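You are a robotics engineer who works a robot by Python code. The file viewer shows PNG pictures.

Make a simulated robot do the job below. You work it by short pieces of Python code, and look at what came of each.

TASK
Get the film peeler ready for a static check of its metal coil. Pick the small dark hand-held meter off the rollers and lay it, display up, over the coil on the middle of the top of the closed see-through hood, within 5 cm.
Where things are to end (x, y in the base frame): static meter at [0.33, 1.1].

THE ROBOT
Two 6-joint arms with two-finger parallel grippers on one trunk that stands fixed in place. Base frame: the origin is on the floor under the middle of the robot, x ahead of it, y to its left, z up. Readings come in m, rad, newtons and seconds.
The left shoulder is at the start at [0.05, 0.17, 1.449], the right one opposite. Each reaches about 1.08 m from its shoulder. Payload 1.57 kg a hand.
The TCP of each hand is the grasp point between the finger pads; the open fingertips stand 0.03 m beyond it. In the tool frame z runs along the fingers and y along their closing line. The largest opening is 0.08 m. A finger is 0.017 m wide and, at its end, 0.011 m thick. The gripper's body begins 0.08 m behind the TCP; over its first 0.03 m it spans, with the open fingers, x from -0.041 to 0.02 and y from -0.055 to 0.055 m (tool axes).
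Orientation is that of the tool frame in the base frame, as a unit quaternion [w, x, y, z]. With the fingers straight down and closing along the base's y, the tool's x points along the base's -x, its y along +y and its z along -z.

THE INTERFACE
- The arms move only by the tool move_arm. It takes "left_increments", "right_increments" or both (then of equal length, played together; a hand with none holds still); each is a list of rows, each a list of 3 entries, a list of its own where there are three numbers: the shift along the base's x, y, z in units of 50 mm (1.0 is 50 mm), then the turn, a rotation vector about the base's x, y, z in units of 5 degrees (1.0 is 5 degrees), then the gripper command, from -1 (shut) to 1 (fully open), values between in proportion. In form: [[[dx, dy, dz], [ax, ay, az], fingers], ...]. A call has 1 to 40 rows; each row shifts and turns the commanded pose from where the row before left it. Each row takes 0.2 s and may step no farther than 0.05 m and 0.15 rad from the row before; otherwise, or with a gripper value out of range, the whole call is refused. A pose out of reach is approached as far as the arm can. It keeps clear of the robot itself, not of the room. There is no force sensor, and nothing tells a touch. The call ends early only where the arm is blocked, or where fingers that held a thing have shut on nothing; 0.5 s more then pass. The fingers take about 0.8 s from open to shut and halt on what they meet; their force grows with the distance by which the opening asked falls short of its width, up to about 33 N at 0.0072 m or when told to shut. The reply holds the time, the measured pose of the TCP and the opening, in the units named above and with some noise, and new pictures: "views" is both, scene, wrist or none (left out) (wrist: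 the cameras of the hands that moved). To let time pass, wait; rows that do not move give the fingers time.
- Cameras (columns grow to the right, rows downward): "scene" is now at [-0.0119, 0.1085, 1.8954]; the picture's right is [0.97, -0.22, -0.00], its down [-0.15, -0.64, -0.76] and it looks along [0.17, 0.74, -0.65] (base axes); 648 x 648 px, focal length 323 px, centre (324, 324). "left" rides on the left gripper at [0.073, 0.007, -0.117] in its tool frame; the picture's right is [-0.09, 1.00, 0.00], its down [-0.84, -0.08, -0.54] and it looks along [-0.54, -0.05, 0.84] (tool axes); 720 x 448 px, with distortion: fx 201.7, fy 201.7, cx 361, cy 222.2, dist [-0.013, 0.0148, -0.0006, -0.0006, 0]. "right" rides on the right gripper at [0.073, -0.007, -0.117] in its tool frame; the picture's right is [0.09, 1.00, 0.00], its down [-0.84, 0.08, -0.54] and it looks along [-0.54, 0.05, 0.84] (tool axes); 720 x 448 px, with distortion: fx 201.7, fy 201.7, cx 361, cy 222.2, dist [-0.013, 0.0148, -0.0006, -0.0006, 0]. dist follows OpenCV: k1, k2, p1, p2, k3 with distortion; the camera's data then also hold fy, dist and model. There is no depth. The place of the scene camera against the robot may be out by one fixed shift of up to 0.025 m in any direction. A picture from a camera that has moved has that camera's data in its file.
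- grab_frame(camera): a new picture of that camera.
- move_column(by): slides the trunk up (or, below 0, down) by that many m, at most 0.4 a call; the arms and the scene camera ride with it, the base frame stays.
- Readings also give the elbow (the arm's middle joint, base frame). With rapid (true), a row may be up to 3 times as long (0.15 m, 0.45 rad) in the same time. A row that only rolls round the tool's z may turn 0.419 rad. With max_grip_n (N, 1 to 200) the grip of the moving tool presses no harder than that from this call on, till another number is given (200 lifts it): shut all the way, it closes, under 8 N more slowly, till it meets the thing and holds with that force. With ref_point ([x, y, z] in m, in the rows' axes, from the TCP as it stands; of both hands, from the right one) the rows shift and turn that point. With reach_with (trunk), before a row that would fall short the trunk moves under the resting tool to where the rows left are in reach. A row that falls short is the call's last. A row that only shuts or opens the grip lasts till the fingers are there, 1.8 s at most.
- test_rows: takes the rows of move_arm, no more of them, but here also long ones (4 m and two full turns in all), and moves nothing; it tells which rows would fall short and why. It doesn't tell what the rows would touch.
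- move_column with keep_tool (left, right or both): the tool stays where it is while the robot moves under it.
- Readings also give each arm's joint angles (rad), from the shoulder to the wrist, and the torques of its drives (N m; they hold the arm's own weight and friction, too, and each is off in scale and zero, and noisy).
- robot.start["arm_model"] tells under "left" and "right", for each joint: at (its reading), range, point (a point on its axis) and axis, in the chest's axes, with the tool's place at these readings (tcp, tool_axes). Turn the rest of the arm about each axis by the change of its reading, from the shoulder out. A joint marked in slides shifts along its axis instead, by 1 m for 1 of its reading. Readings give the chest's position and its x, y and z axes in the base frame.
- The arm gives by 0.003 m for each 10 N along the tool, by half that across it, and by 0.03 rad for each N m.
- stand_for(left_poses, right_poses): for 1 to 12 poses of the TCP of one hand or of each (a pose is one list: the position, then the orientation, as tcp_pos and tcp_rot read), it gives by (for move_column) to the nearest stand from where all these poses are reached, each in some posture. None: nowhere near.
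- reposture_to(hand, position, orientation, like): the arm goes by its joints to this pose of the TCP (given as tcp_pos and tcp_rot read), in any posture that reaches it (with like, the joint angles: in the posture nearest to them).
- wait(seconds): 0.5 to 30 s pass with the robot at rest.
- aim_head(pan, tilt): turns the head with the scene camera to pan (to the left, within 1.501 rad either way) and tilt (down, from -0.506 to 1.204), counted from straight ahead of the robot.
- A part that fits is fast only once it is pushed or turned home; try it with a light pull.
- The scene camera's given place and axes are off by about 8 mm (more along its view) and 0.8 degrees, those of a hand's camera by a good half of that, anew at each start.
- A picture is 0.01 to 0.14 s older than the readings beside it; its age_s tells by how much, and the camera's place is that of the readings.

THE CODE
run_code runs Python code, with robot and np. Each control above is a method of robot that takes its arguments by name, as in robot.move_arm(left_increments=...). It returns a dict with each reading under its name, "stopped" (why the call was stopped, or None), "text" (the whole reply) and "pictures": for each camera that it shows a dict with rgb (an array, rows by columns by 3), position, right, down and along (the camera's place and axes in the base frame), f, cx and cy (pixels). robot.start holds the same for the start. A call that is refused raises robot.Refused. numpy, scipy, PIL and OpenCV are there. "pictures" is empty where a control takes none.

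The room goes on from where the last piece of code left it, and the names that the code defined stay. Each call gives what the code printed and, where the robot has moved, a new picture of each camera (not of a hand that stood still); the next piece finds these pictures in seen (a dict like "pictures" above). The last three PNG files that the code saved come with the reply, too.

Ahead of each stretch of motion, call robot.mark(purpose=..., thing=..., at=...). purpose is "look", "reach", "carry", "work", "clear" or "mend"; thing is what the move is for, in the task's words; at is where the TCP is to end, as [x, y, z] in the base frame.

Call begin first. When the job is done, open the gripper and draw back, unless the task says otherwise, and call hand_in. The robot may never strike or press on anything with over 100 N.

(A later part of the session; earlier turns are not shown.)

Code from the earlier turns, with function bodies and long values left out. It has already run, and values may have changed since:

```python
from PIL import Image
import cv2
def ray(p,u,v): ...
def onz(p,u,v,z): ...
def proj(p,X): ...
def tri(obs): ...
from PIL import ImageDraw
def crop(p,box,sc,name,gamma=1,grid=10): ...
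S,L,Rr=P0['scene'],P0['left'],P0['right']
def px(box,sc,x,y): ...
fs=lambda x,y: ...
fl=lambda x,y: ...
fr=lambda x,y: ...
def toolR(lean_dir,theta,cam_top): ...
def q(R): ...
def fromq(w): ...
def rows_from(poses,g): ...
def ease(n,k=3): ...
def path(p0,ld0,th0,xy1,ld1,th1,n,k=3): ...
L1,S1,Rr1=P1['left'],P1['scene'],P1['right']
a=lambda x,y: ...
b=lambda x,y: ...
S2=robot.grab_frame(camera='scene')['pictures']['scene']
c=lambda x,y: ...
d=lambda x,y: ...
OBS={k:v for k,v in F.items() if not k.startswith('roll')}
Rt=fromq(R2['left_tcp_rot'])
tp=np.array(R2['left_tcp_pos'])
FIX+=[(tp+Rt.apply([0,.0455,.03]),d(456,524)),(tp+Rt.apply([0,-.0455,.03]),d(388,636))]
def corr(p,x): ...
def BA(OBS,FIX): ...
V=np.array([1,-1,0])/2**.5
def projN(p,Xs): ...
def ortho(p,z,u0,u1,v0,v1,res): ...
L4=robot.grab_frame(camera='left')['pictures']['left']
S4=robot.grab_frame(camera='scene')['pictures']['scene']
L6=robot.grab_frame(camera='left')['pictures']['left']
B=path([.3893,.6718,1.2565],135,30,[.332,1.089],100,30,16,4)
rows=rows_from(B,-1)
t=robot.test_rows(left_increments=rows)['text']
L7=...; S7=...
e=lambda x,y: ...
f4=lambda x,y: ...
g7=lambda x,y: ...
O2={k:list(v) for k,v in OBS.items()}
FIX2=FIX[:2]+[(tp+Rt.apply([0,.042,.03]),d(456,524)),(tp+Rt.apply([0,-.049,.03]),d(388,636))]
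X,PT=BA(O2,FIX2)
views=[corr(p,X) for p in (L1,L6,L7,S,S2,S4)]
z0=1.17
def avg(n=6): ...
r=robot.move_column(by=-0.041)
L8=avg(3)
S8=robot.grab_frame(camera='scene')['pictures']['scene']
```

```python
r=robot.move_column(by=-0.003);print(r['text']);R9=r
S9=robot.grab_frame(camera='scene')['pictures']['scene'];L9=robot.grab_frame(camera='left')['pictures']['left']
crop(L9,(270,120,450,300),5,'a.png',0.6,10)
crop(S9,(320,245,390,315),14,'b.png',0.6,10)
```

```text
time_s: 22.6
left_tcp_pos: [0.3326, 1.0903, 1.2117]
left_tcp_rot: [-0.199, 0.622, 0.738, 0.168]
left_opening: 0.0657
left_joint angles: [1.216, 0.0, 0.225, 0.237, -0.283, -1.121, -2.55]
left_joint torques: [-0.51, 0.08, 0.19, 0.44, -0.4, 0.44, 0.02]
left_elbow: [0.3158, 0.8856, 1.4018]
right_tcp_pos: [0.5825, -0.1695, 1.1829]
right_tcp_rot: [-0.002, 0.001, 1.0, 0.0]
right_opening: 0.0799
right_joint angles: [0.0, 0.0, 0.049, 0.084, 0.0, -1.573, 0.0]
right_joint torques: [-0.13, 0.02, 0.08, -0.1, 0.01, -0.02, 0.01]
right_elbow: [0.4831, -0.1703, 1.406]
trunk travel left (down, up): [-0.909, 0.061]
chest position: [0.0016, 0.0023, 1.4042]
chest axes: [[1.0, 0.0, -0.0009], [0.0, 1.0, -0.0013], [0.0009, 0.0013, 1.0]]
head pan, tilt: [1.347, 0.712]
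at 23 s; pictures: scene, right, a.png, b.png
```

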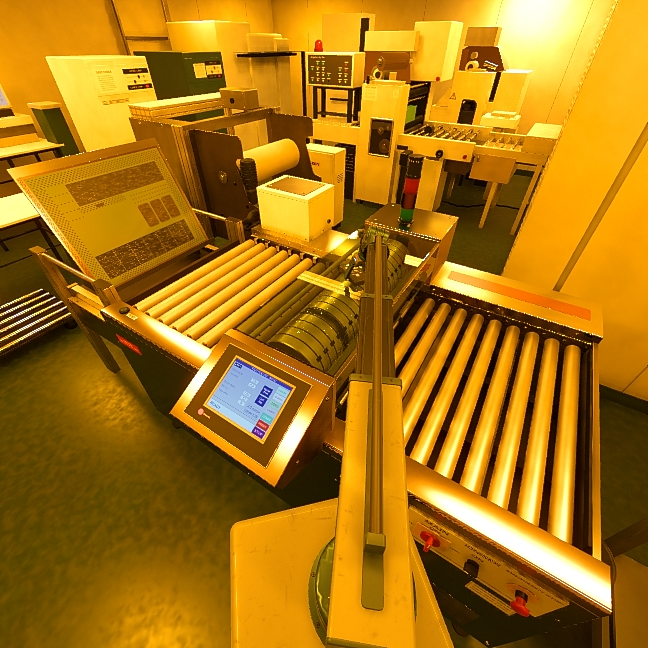

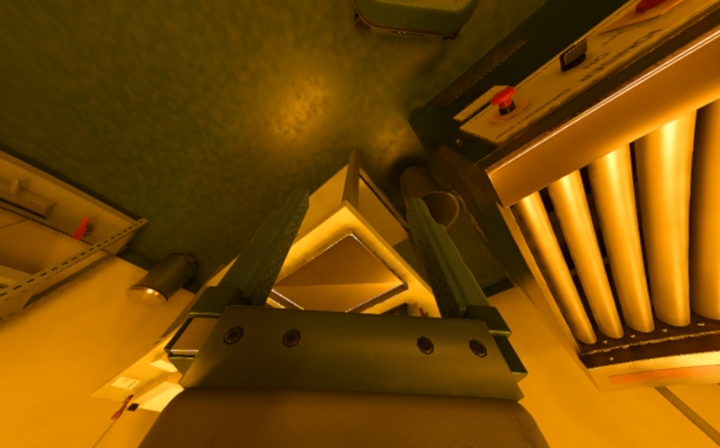

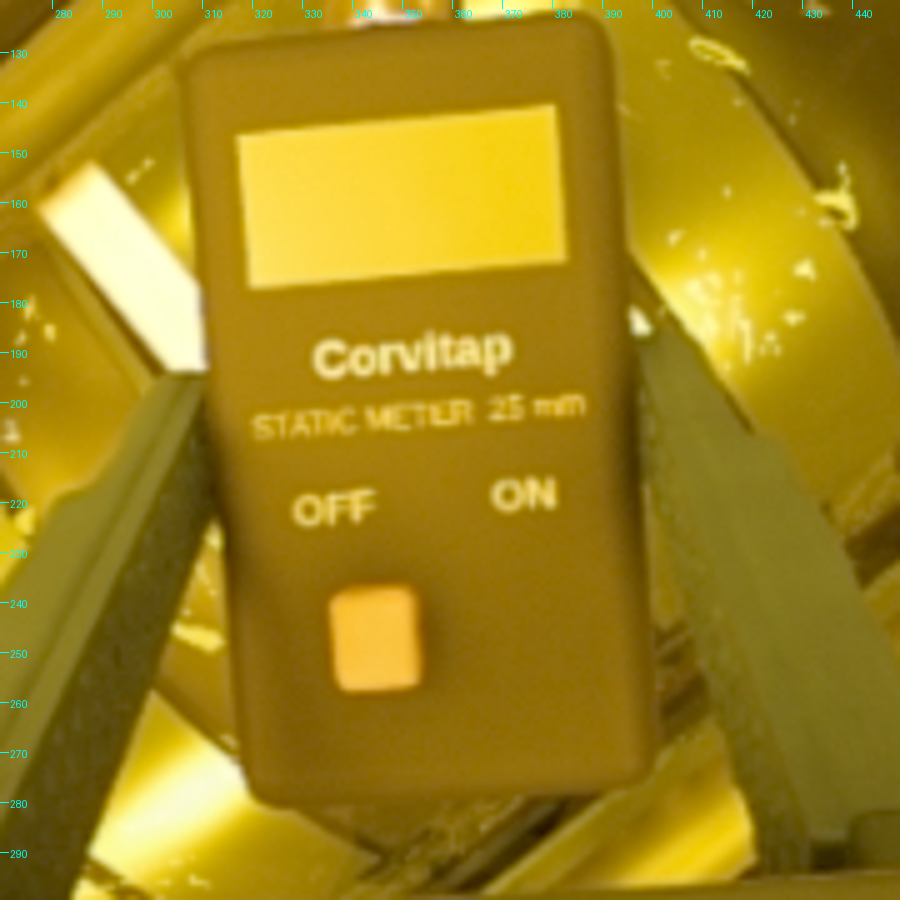

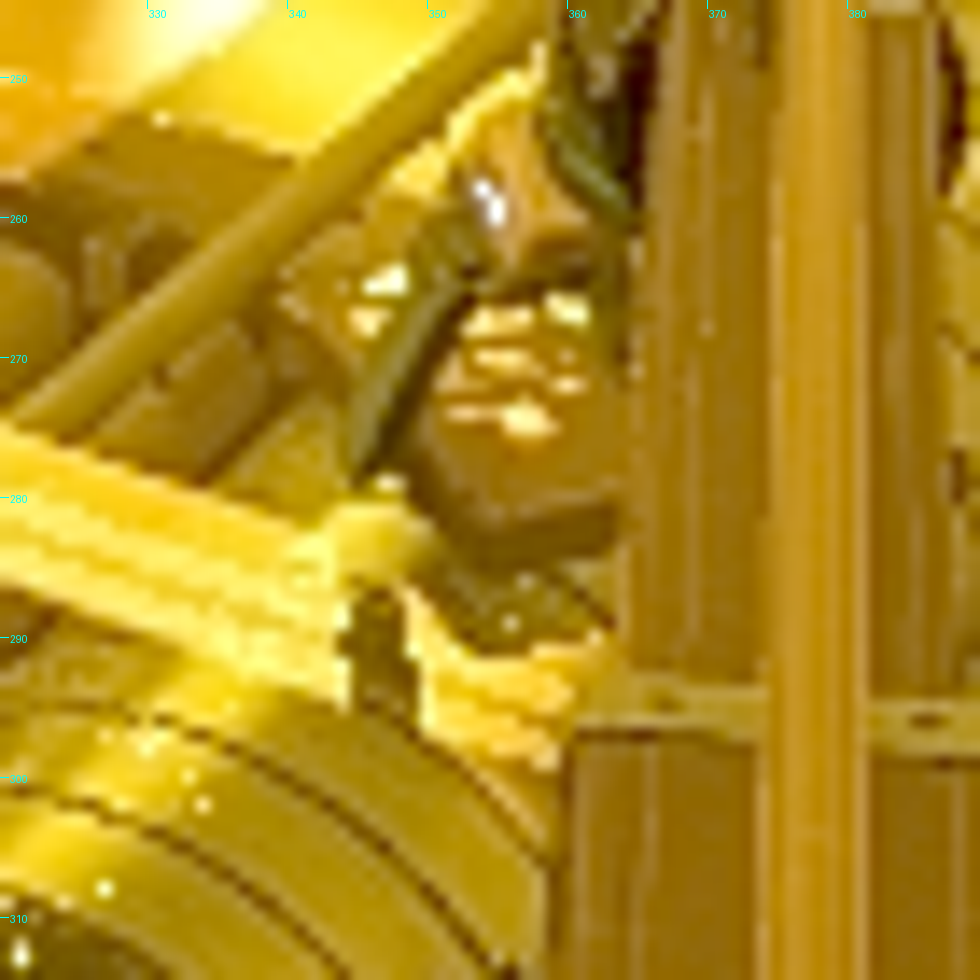

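```python
r=robot.move_column(by=-0.004);print(r['text']);R10=r
S10=robot.grab_frame(camera='scene')['pictures']['scene'];L10=robot.grab_frame(camera='left')['pictures']['left']
crop(L10,(270,120,450,300),5,'a.png',0.6,10)
crop(S10,(320,245,390,315),14,'b.png',0.6,10)
```

```text
time_s: 23.4
left_tcp_pos: [0.3321, 1.0888, 1.2112]
left_tcp_rot: [-0.201, 0.622, 0.737, 0.171]
left_opening: 0.0657
left_joint angles: [1.215, 0.0, 0.225, 0.237, -0.286, -1.115, -2.548]
left_joint torques: [-0.42, 0.1, -5.35, -5.5, 1.02, -2.48, 0.0]
left_elbow: [0.3152, 0.8874, 1.4009]
right_tcp_pos: [0.5832, -0.1707, 1.1794]
right_tcp_rot: [-0.002, 0.001, 1.0, 0.0]
right_opening: 0.0799
right_joint angles: [0.0, 0.0, 0.049, 0.084, 0.0, -1.573, 0.0]
right_joint torques: [-0.08, 0.03, -0.3, 0.26, -0.01, -0.04, 0.0]
right_elbow: [0.485, -0.1678, 1.4]
trunk travel left (down, up): [-0.905, 0.065]
chest position: [-0.0, -0.0, 1.4008]
chest axes: [[1.0, 0.0, -0.0002], [0.0, 1.0, 0.0008], [0.0002, -0.0008, 1.0]]
head pan, tilt: [1.347, 0.712]
at 23 s; pictures: scene, right, a.png, b.png
```

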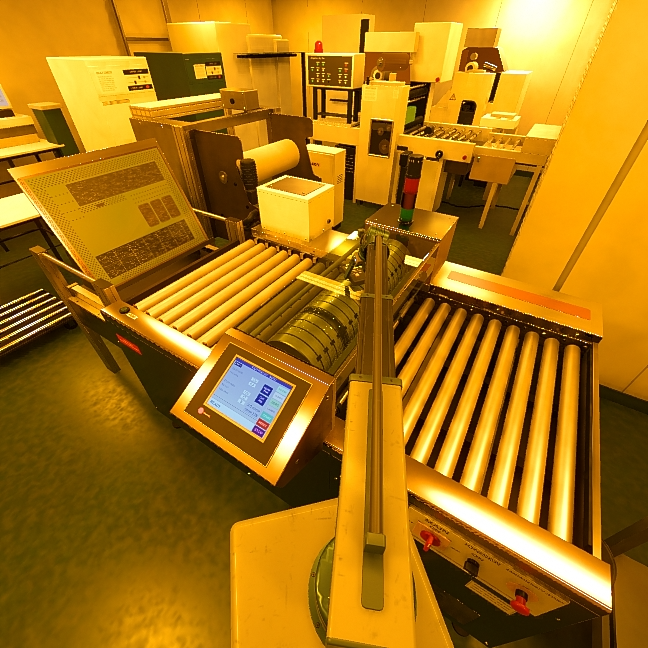

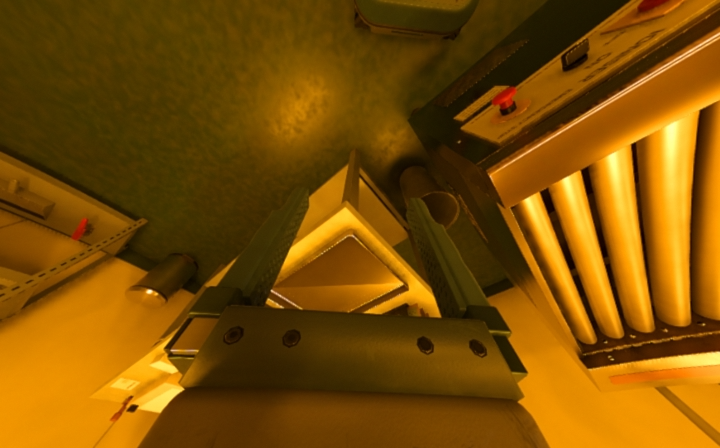

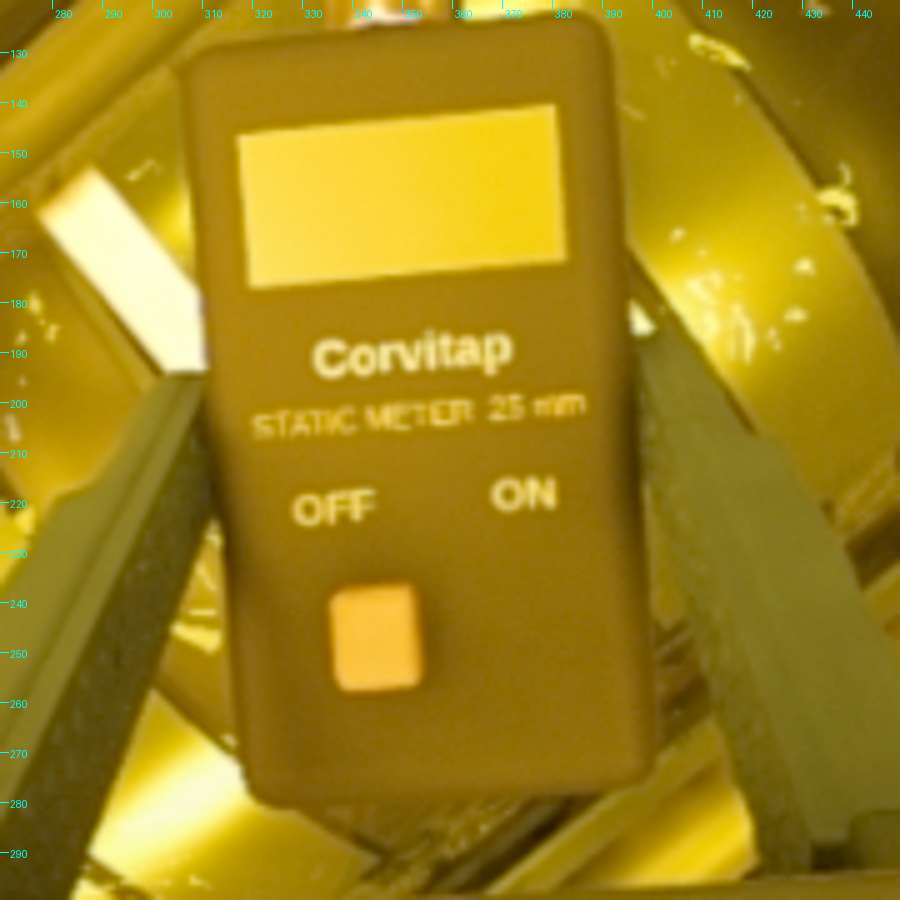

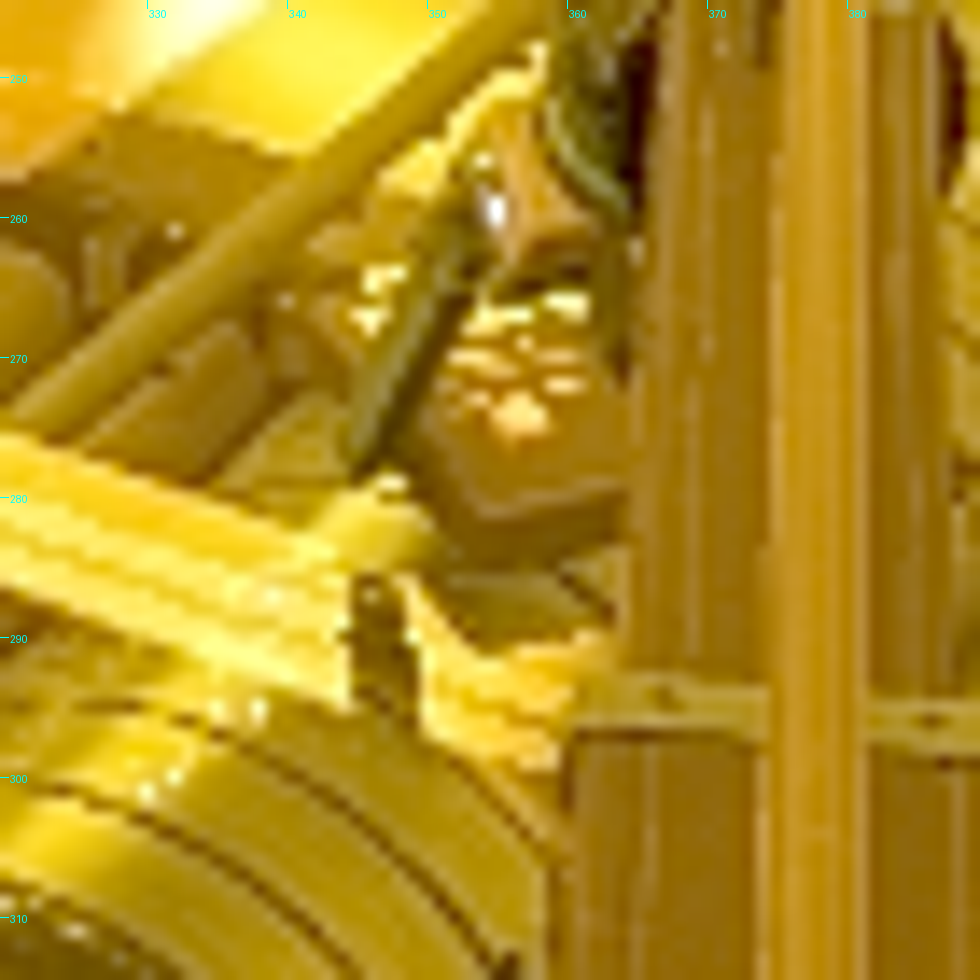

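```python
robot.mark(purpose="clear",thing="static meter",at=[0.42,0.75,1.268])
r=robot.move_arm(left_increments=[[[0,0,0],[0,0,0],1]]);print(r['left_opening'],r['left_joint torques'],r['stopped'])
if r['left_opening']>.076:
    r=robot.move_column(by=0.06);print(r['text'])
R11=r
L11=robot.grab_frame(camera='left')['pictures']['left'];L11['cam']=1
crop(L11,(270,120,450,300),5,'a.png',0.6,10)
```

```text
0.0796 [-2.17, 0.1, 4.38, 4.58, 0.83, 0.13, -0.15] None
time_s: 25.4
left_tcp_pos: [0.3323, 1.09, 1.2678]
left_tcp_rot: [-0.199, 0.622, 0.739, 0.165]
left_opening: 0.0799
left_joint angles: [1.215, 0.0, 0.225, 0.237, -0.284, -1.124, -2.552]
left_joint torques: [-0.02, 0.08, -0.43, -0.34, -0.3, 0.47, 0.0]
left_elbow: [0.3184, 0.8864, 1.4589]
right_tcp_pos: [0.5832, -0.1695, 1.2382]
right_tcp_rot: [-0.002, 0.001, 1.0, 0.0]
right_opening: 0.0799
right_joint angles: [0.0, 0.0, 0.049, 0.084, 0.0, -1.573, -0.002]
right_joint torques: [0.24, 0.03, 0.13, -0.1, 0.0, -0.04, -0.01]
right_elbow: [0.4848, -0.1687, 1.4617]
trunk travel left (down, up): [-0.965, 0.005]
chest position: [0.0019, 0.0015, 1.4589]
chest axes: [[1.0, 0.0, -0.001], [0.0, 1.0, -0.0013], [0.001, 0.0013, 1.0]]
head pan, tilt: [1.347, 0.712]
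at 25 s; pictures: scene, right, left, a.png
```

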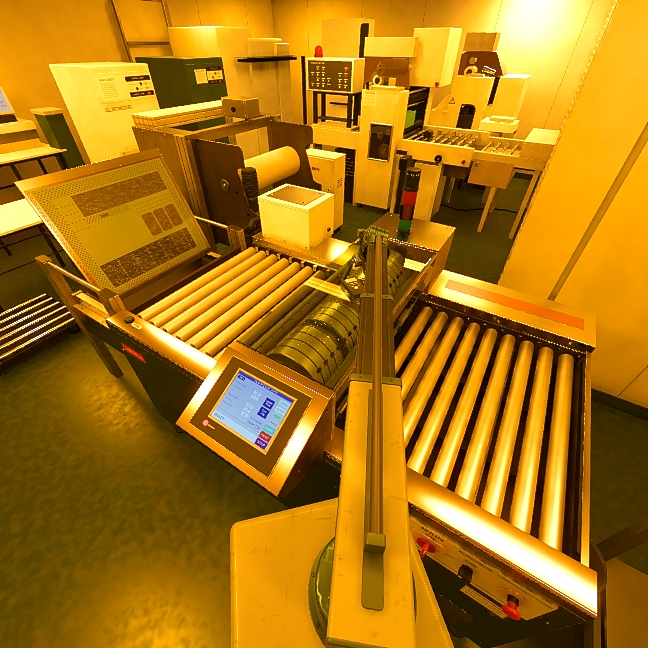

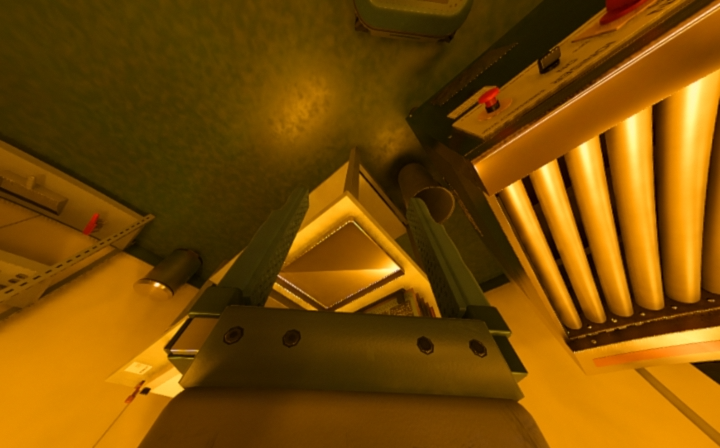

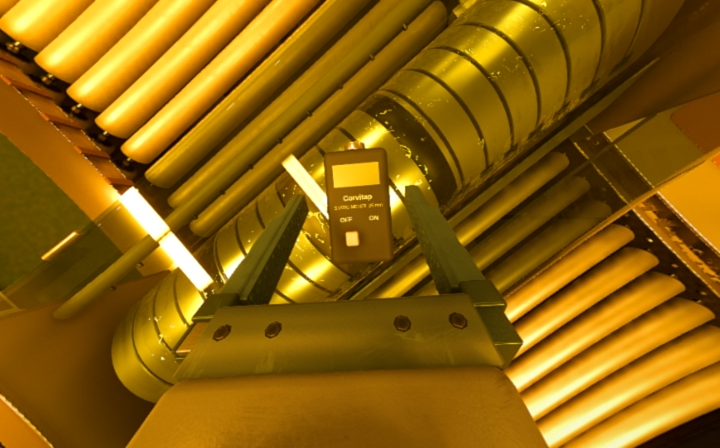

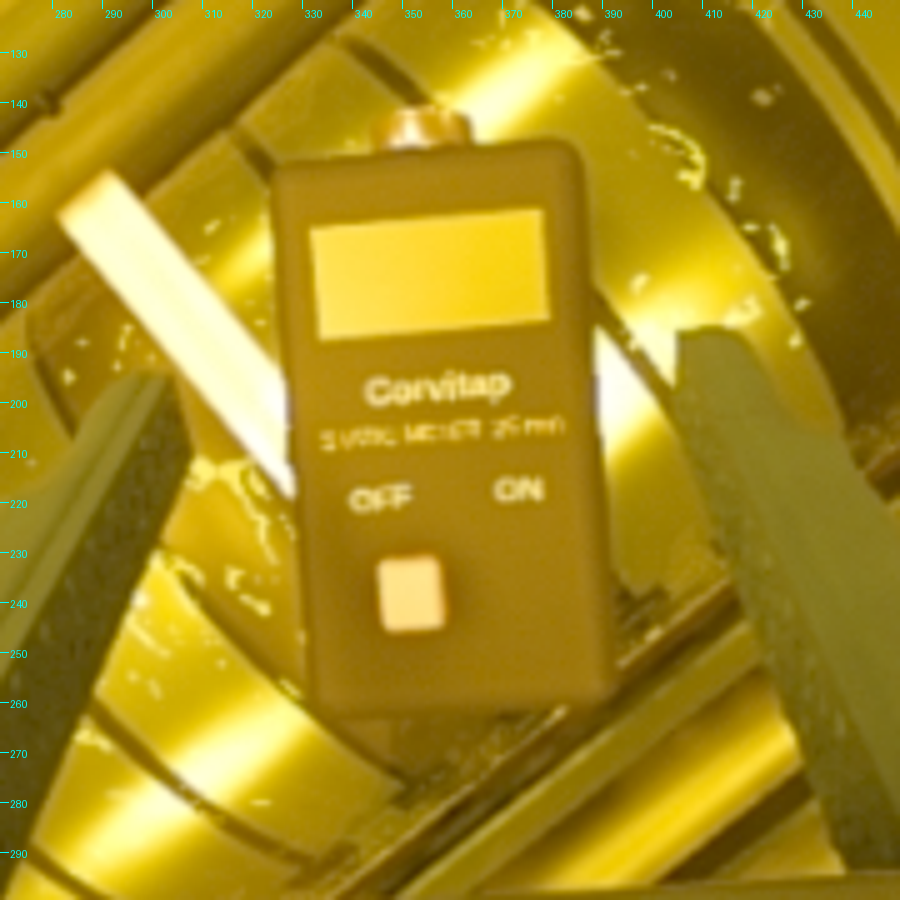

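```python
h=lambda x,y:px((270,120),5,x,y)
print('hand cam centre',np.mean([onz(corr(L11,X),*h(*k),1.199) for k in [(270,160),(582,137),(618,703),(308,722)]],0))
Cc=path([.332,1.09,1.268],100,30,[.42,.75],100,30,11,3)
rows=rows_from(Cc,1)
t=robot.test_rows(left_increments=rows)['text'];print(t)
if 'every row is in reach' in t:
    r=robot.move_arm(left_increments=rows,views='both');print(r['text'])
    S12=r['pictures']['scene'];S12['cam']=0
    im=crop(S12,(300,240,410,340),9,'a.png',0.7,10)
    u,v=proj(corr(S12,X),[.33,1.1,1.2]);dr=ImageDraw.Draw(im);x,y=(u-300+.5)*9,(v-240+.5)*9
    dr.ellipse([x-5,y-5,x+5,y+5],outline=(0,255,255));im.save('a.png')
```

```text
hand cam centre [0.3299444  1.09950853 1.199     ]
every row is in reach
time_s: 28.3
left_tcp_pos: [0.4208, 0.7496, 1.2683]
left_tcp_rot: [-0.2, 0.623, 0.738, 0.167]
left_opening: 0.0799
left_joint angles: [0.88, 0.0, 0.099, 0.11, -0.415, -1.239, -2.21]
left_joint torques: [0.42, 0.05, 0.04, 0.25, -0.3, 0.22, -0.06]
left_elbow: [0.376, 0.5617, 1.4609]
right_tcp_pos: [0.5833, -0.17, 1.2382]
right_tcp_rot: [-0.002, 0.001, 1.0, 0.0]
right_opening: 0.0799
right_joint angles: [0.0, 0.0, 0.049, 0.084, 0.0, -1.573, 0.0]
right_joint torques: [0.18, 0.01, 0.35, -0.02, 0.0, -0.02, 0.0]
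right_elbow: [0.4848, -0.1687, 1.4617]
left joints allow a turn about the tool's z of: [0.698, -5.061]
trunk travel left (down, up): [-0.965, 0.005]
chest position: [0.0015, 0.0003, 1.4596]
chest axes: [[1.0, 0.0, -0.001], [0.0, 1.0, -0.0008], [0.001, 0.0008, 1.0]]
head pan, tilt: [1.347, 0.712]
at 28 s; pictures: scene, left, a.png
```

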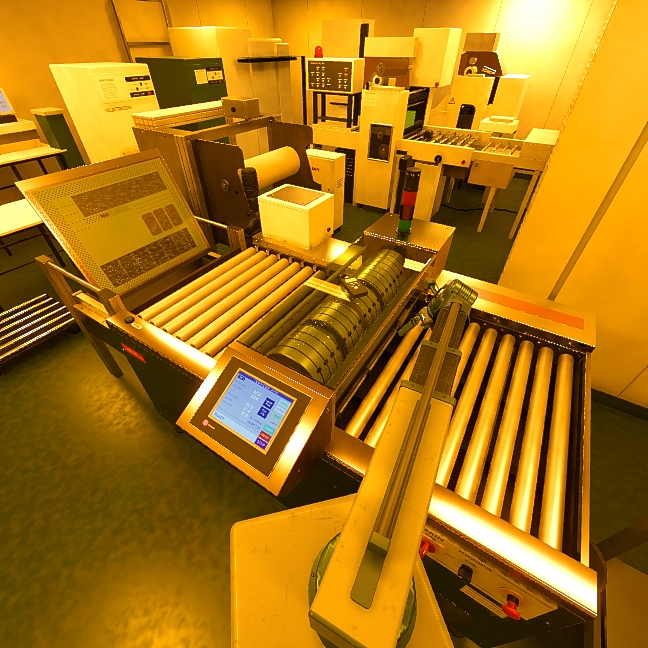

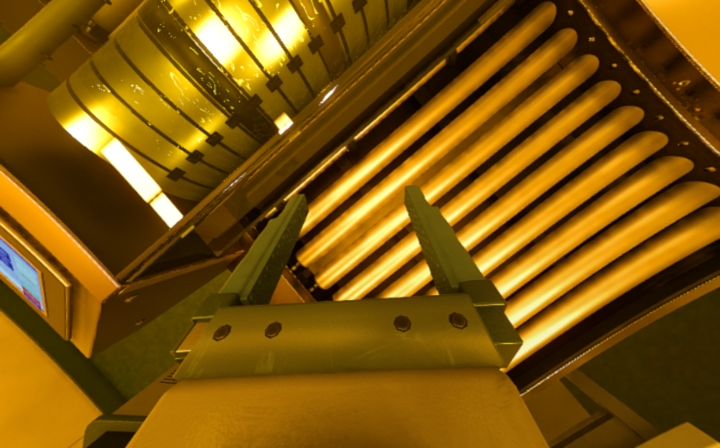

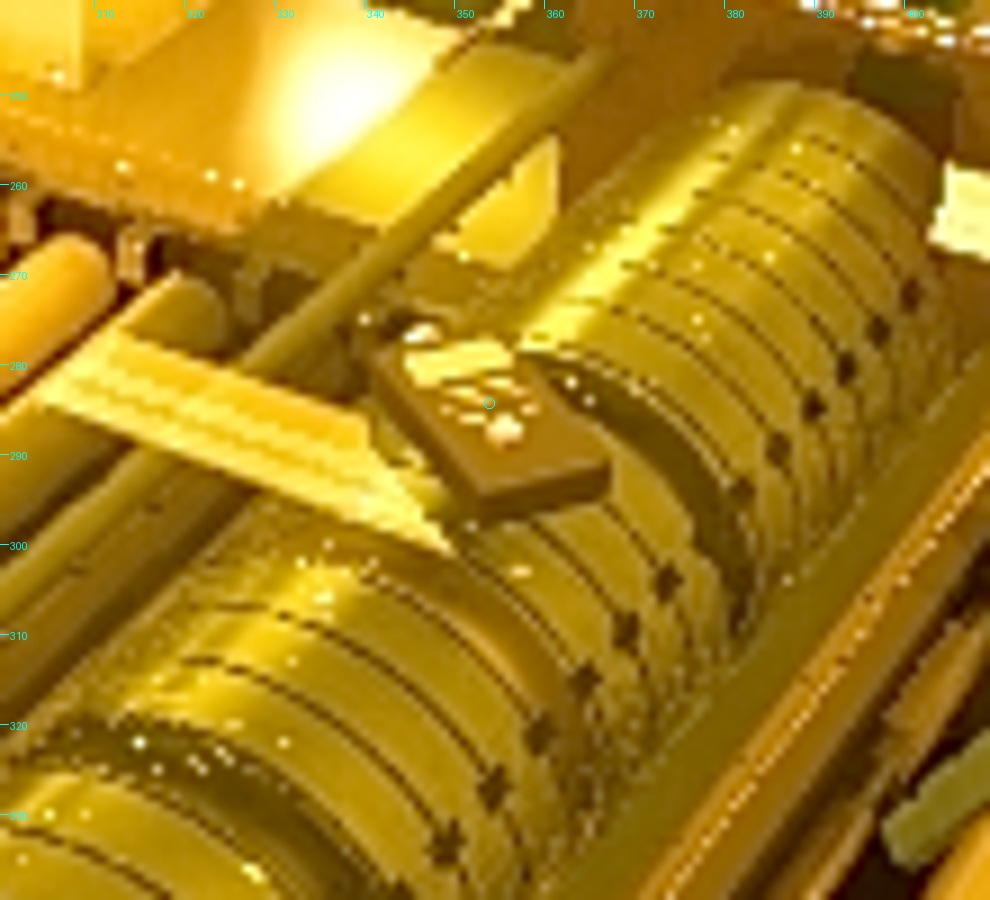

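Request:
hand_in()

```text
Handed in.
```

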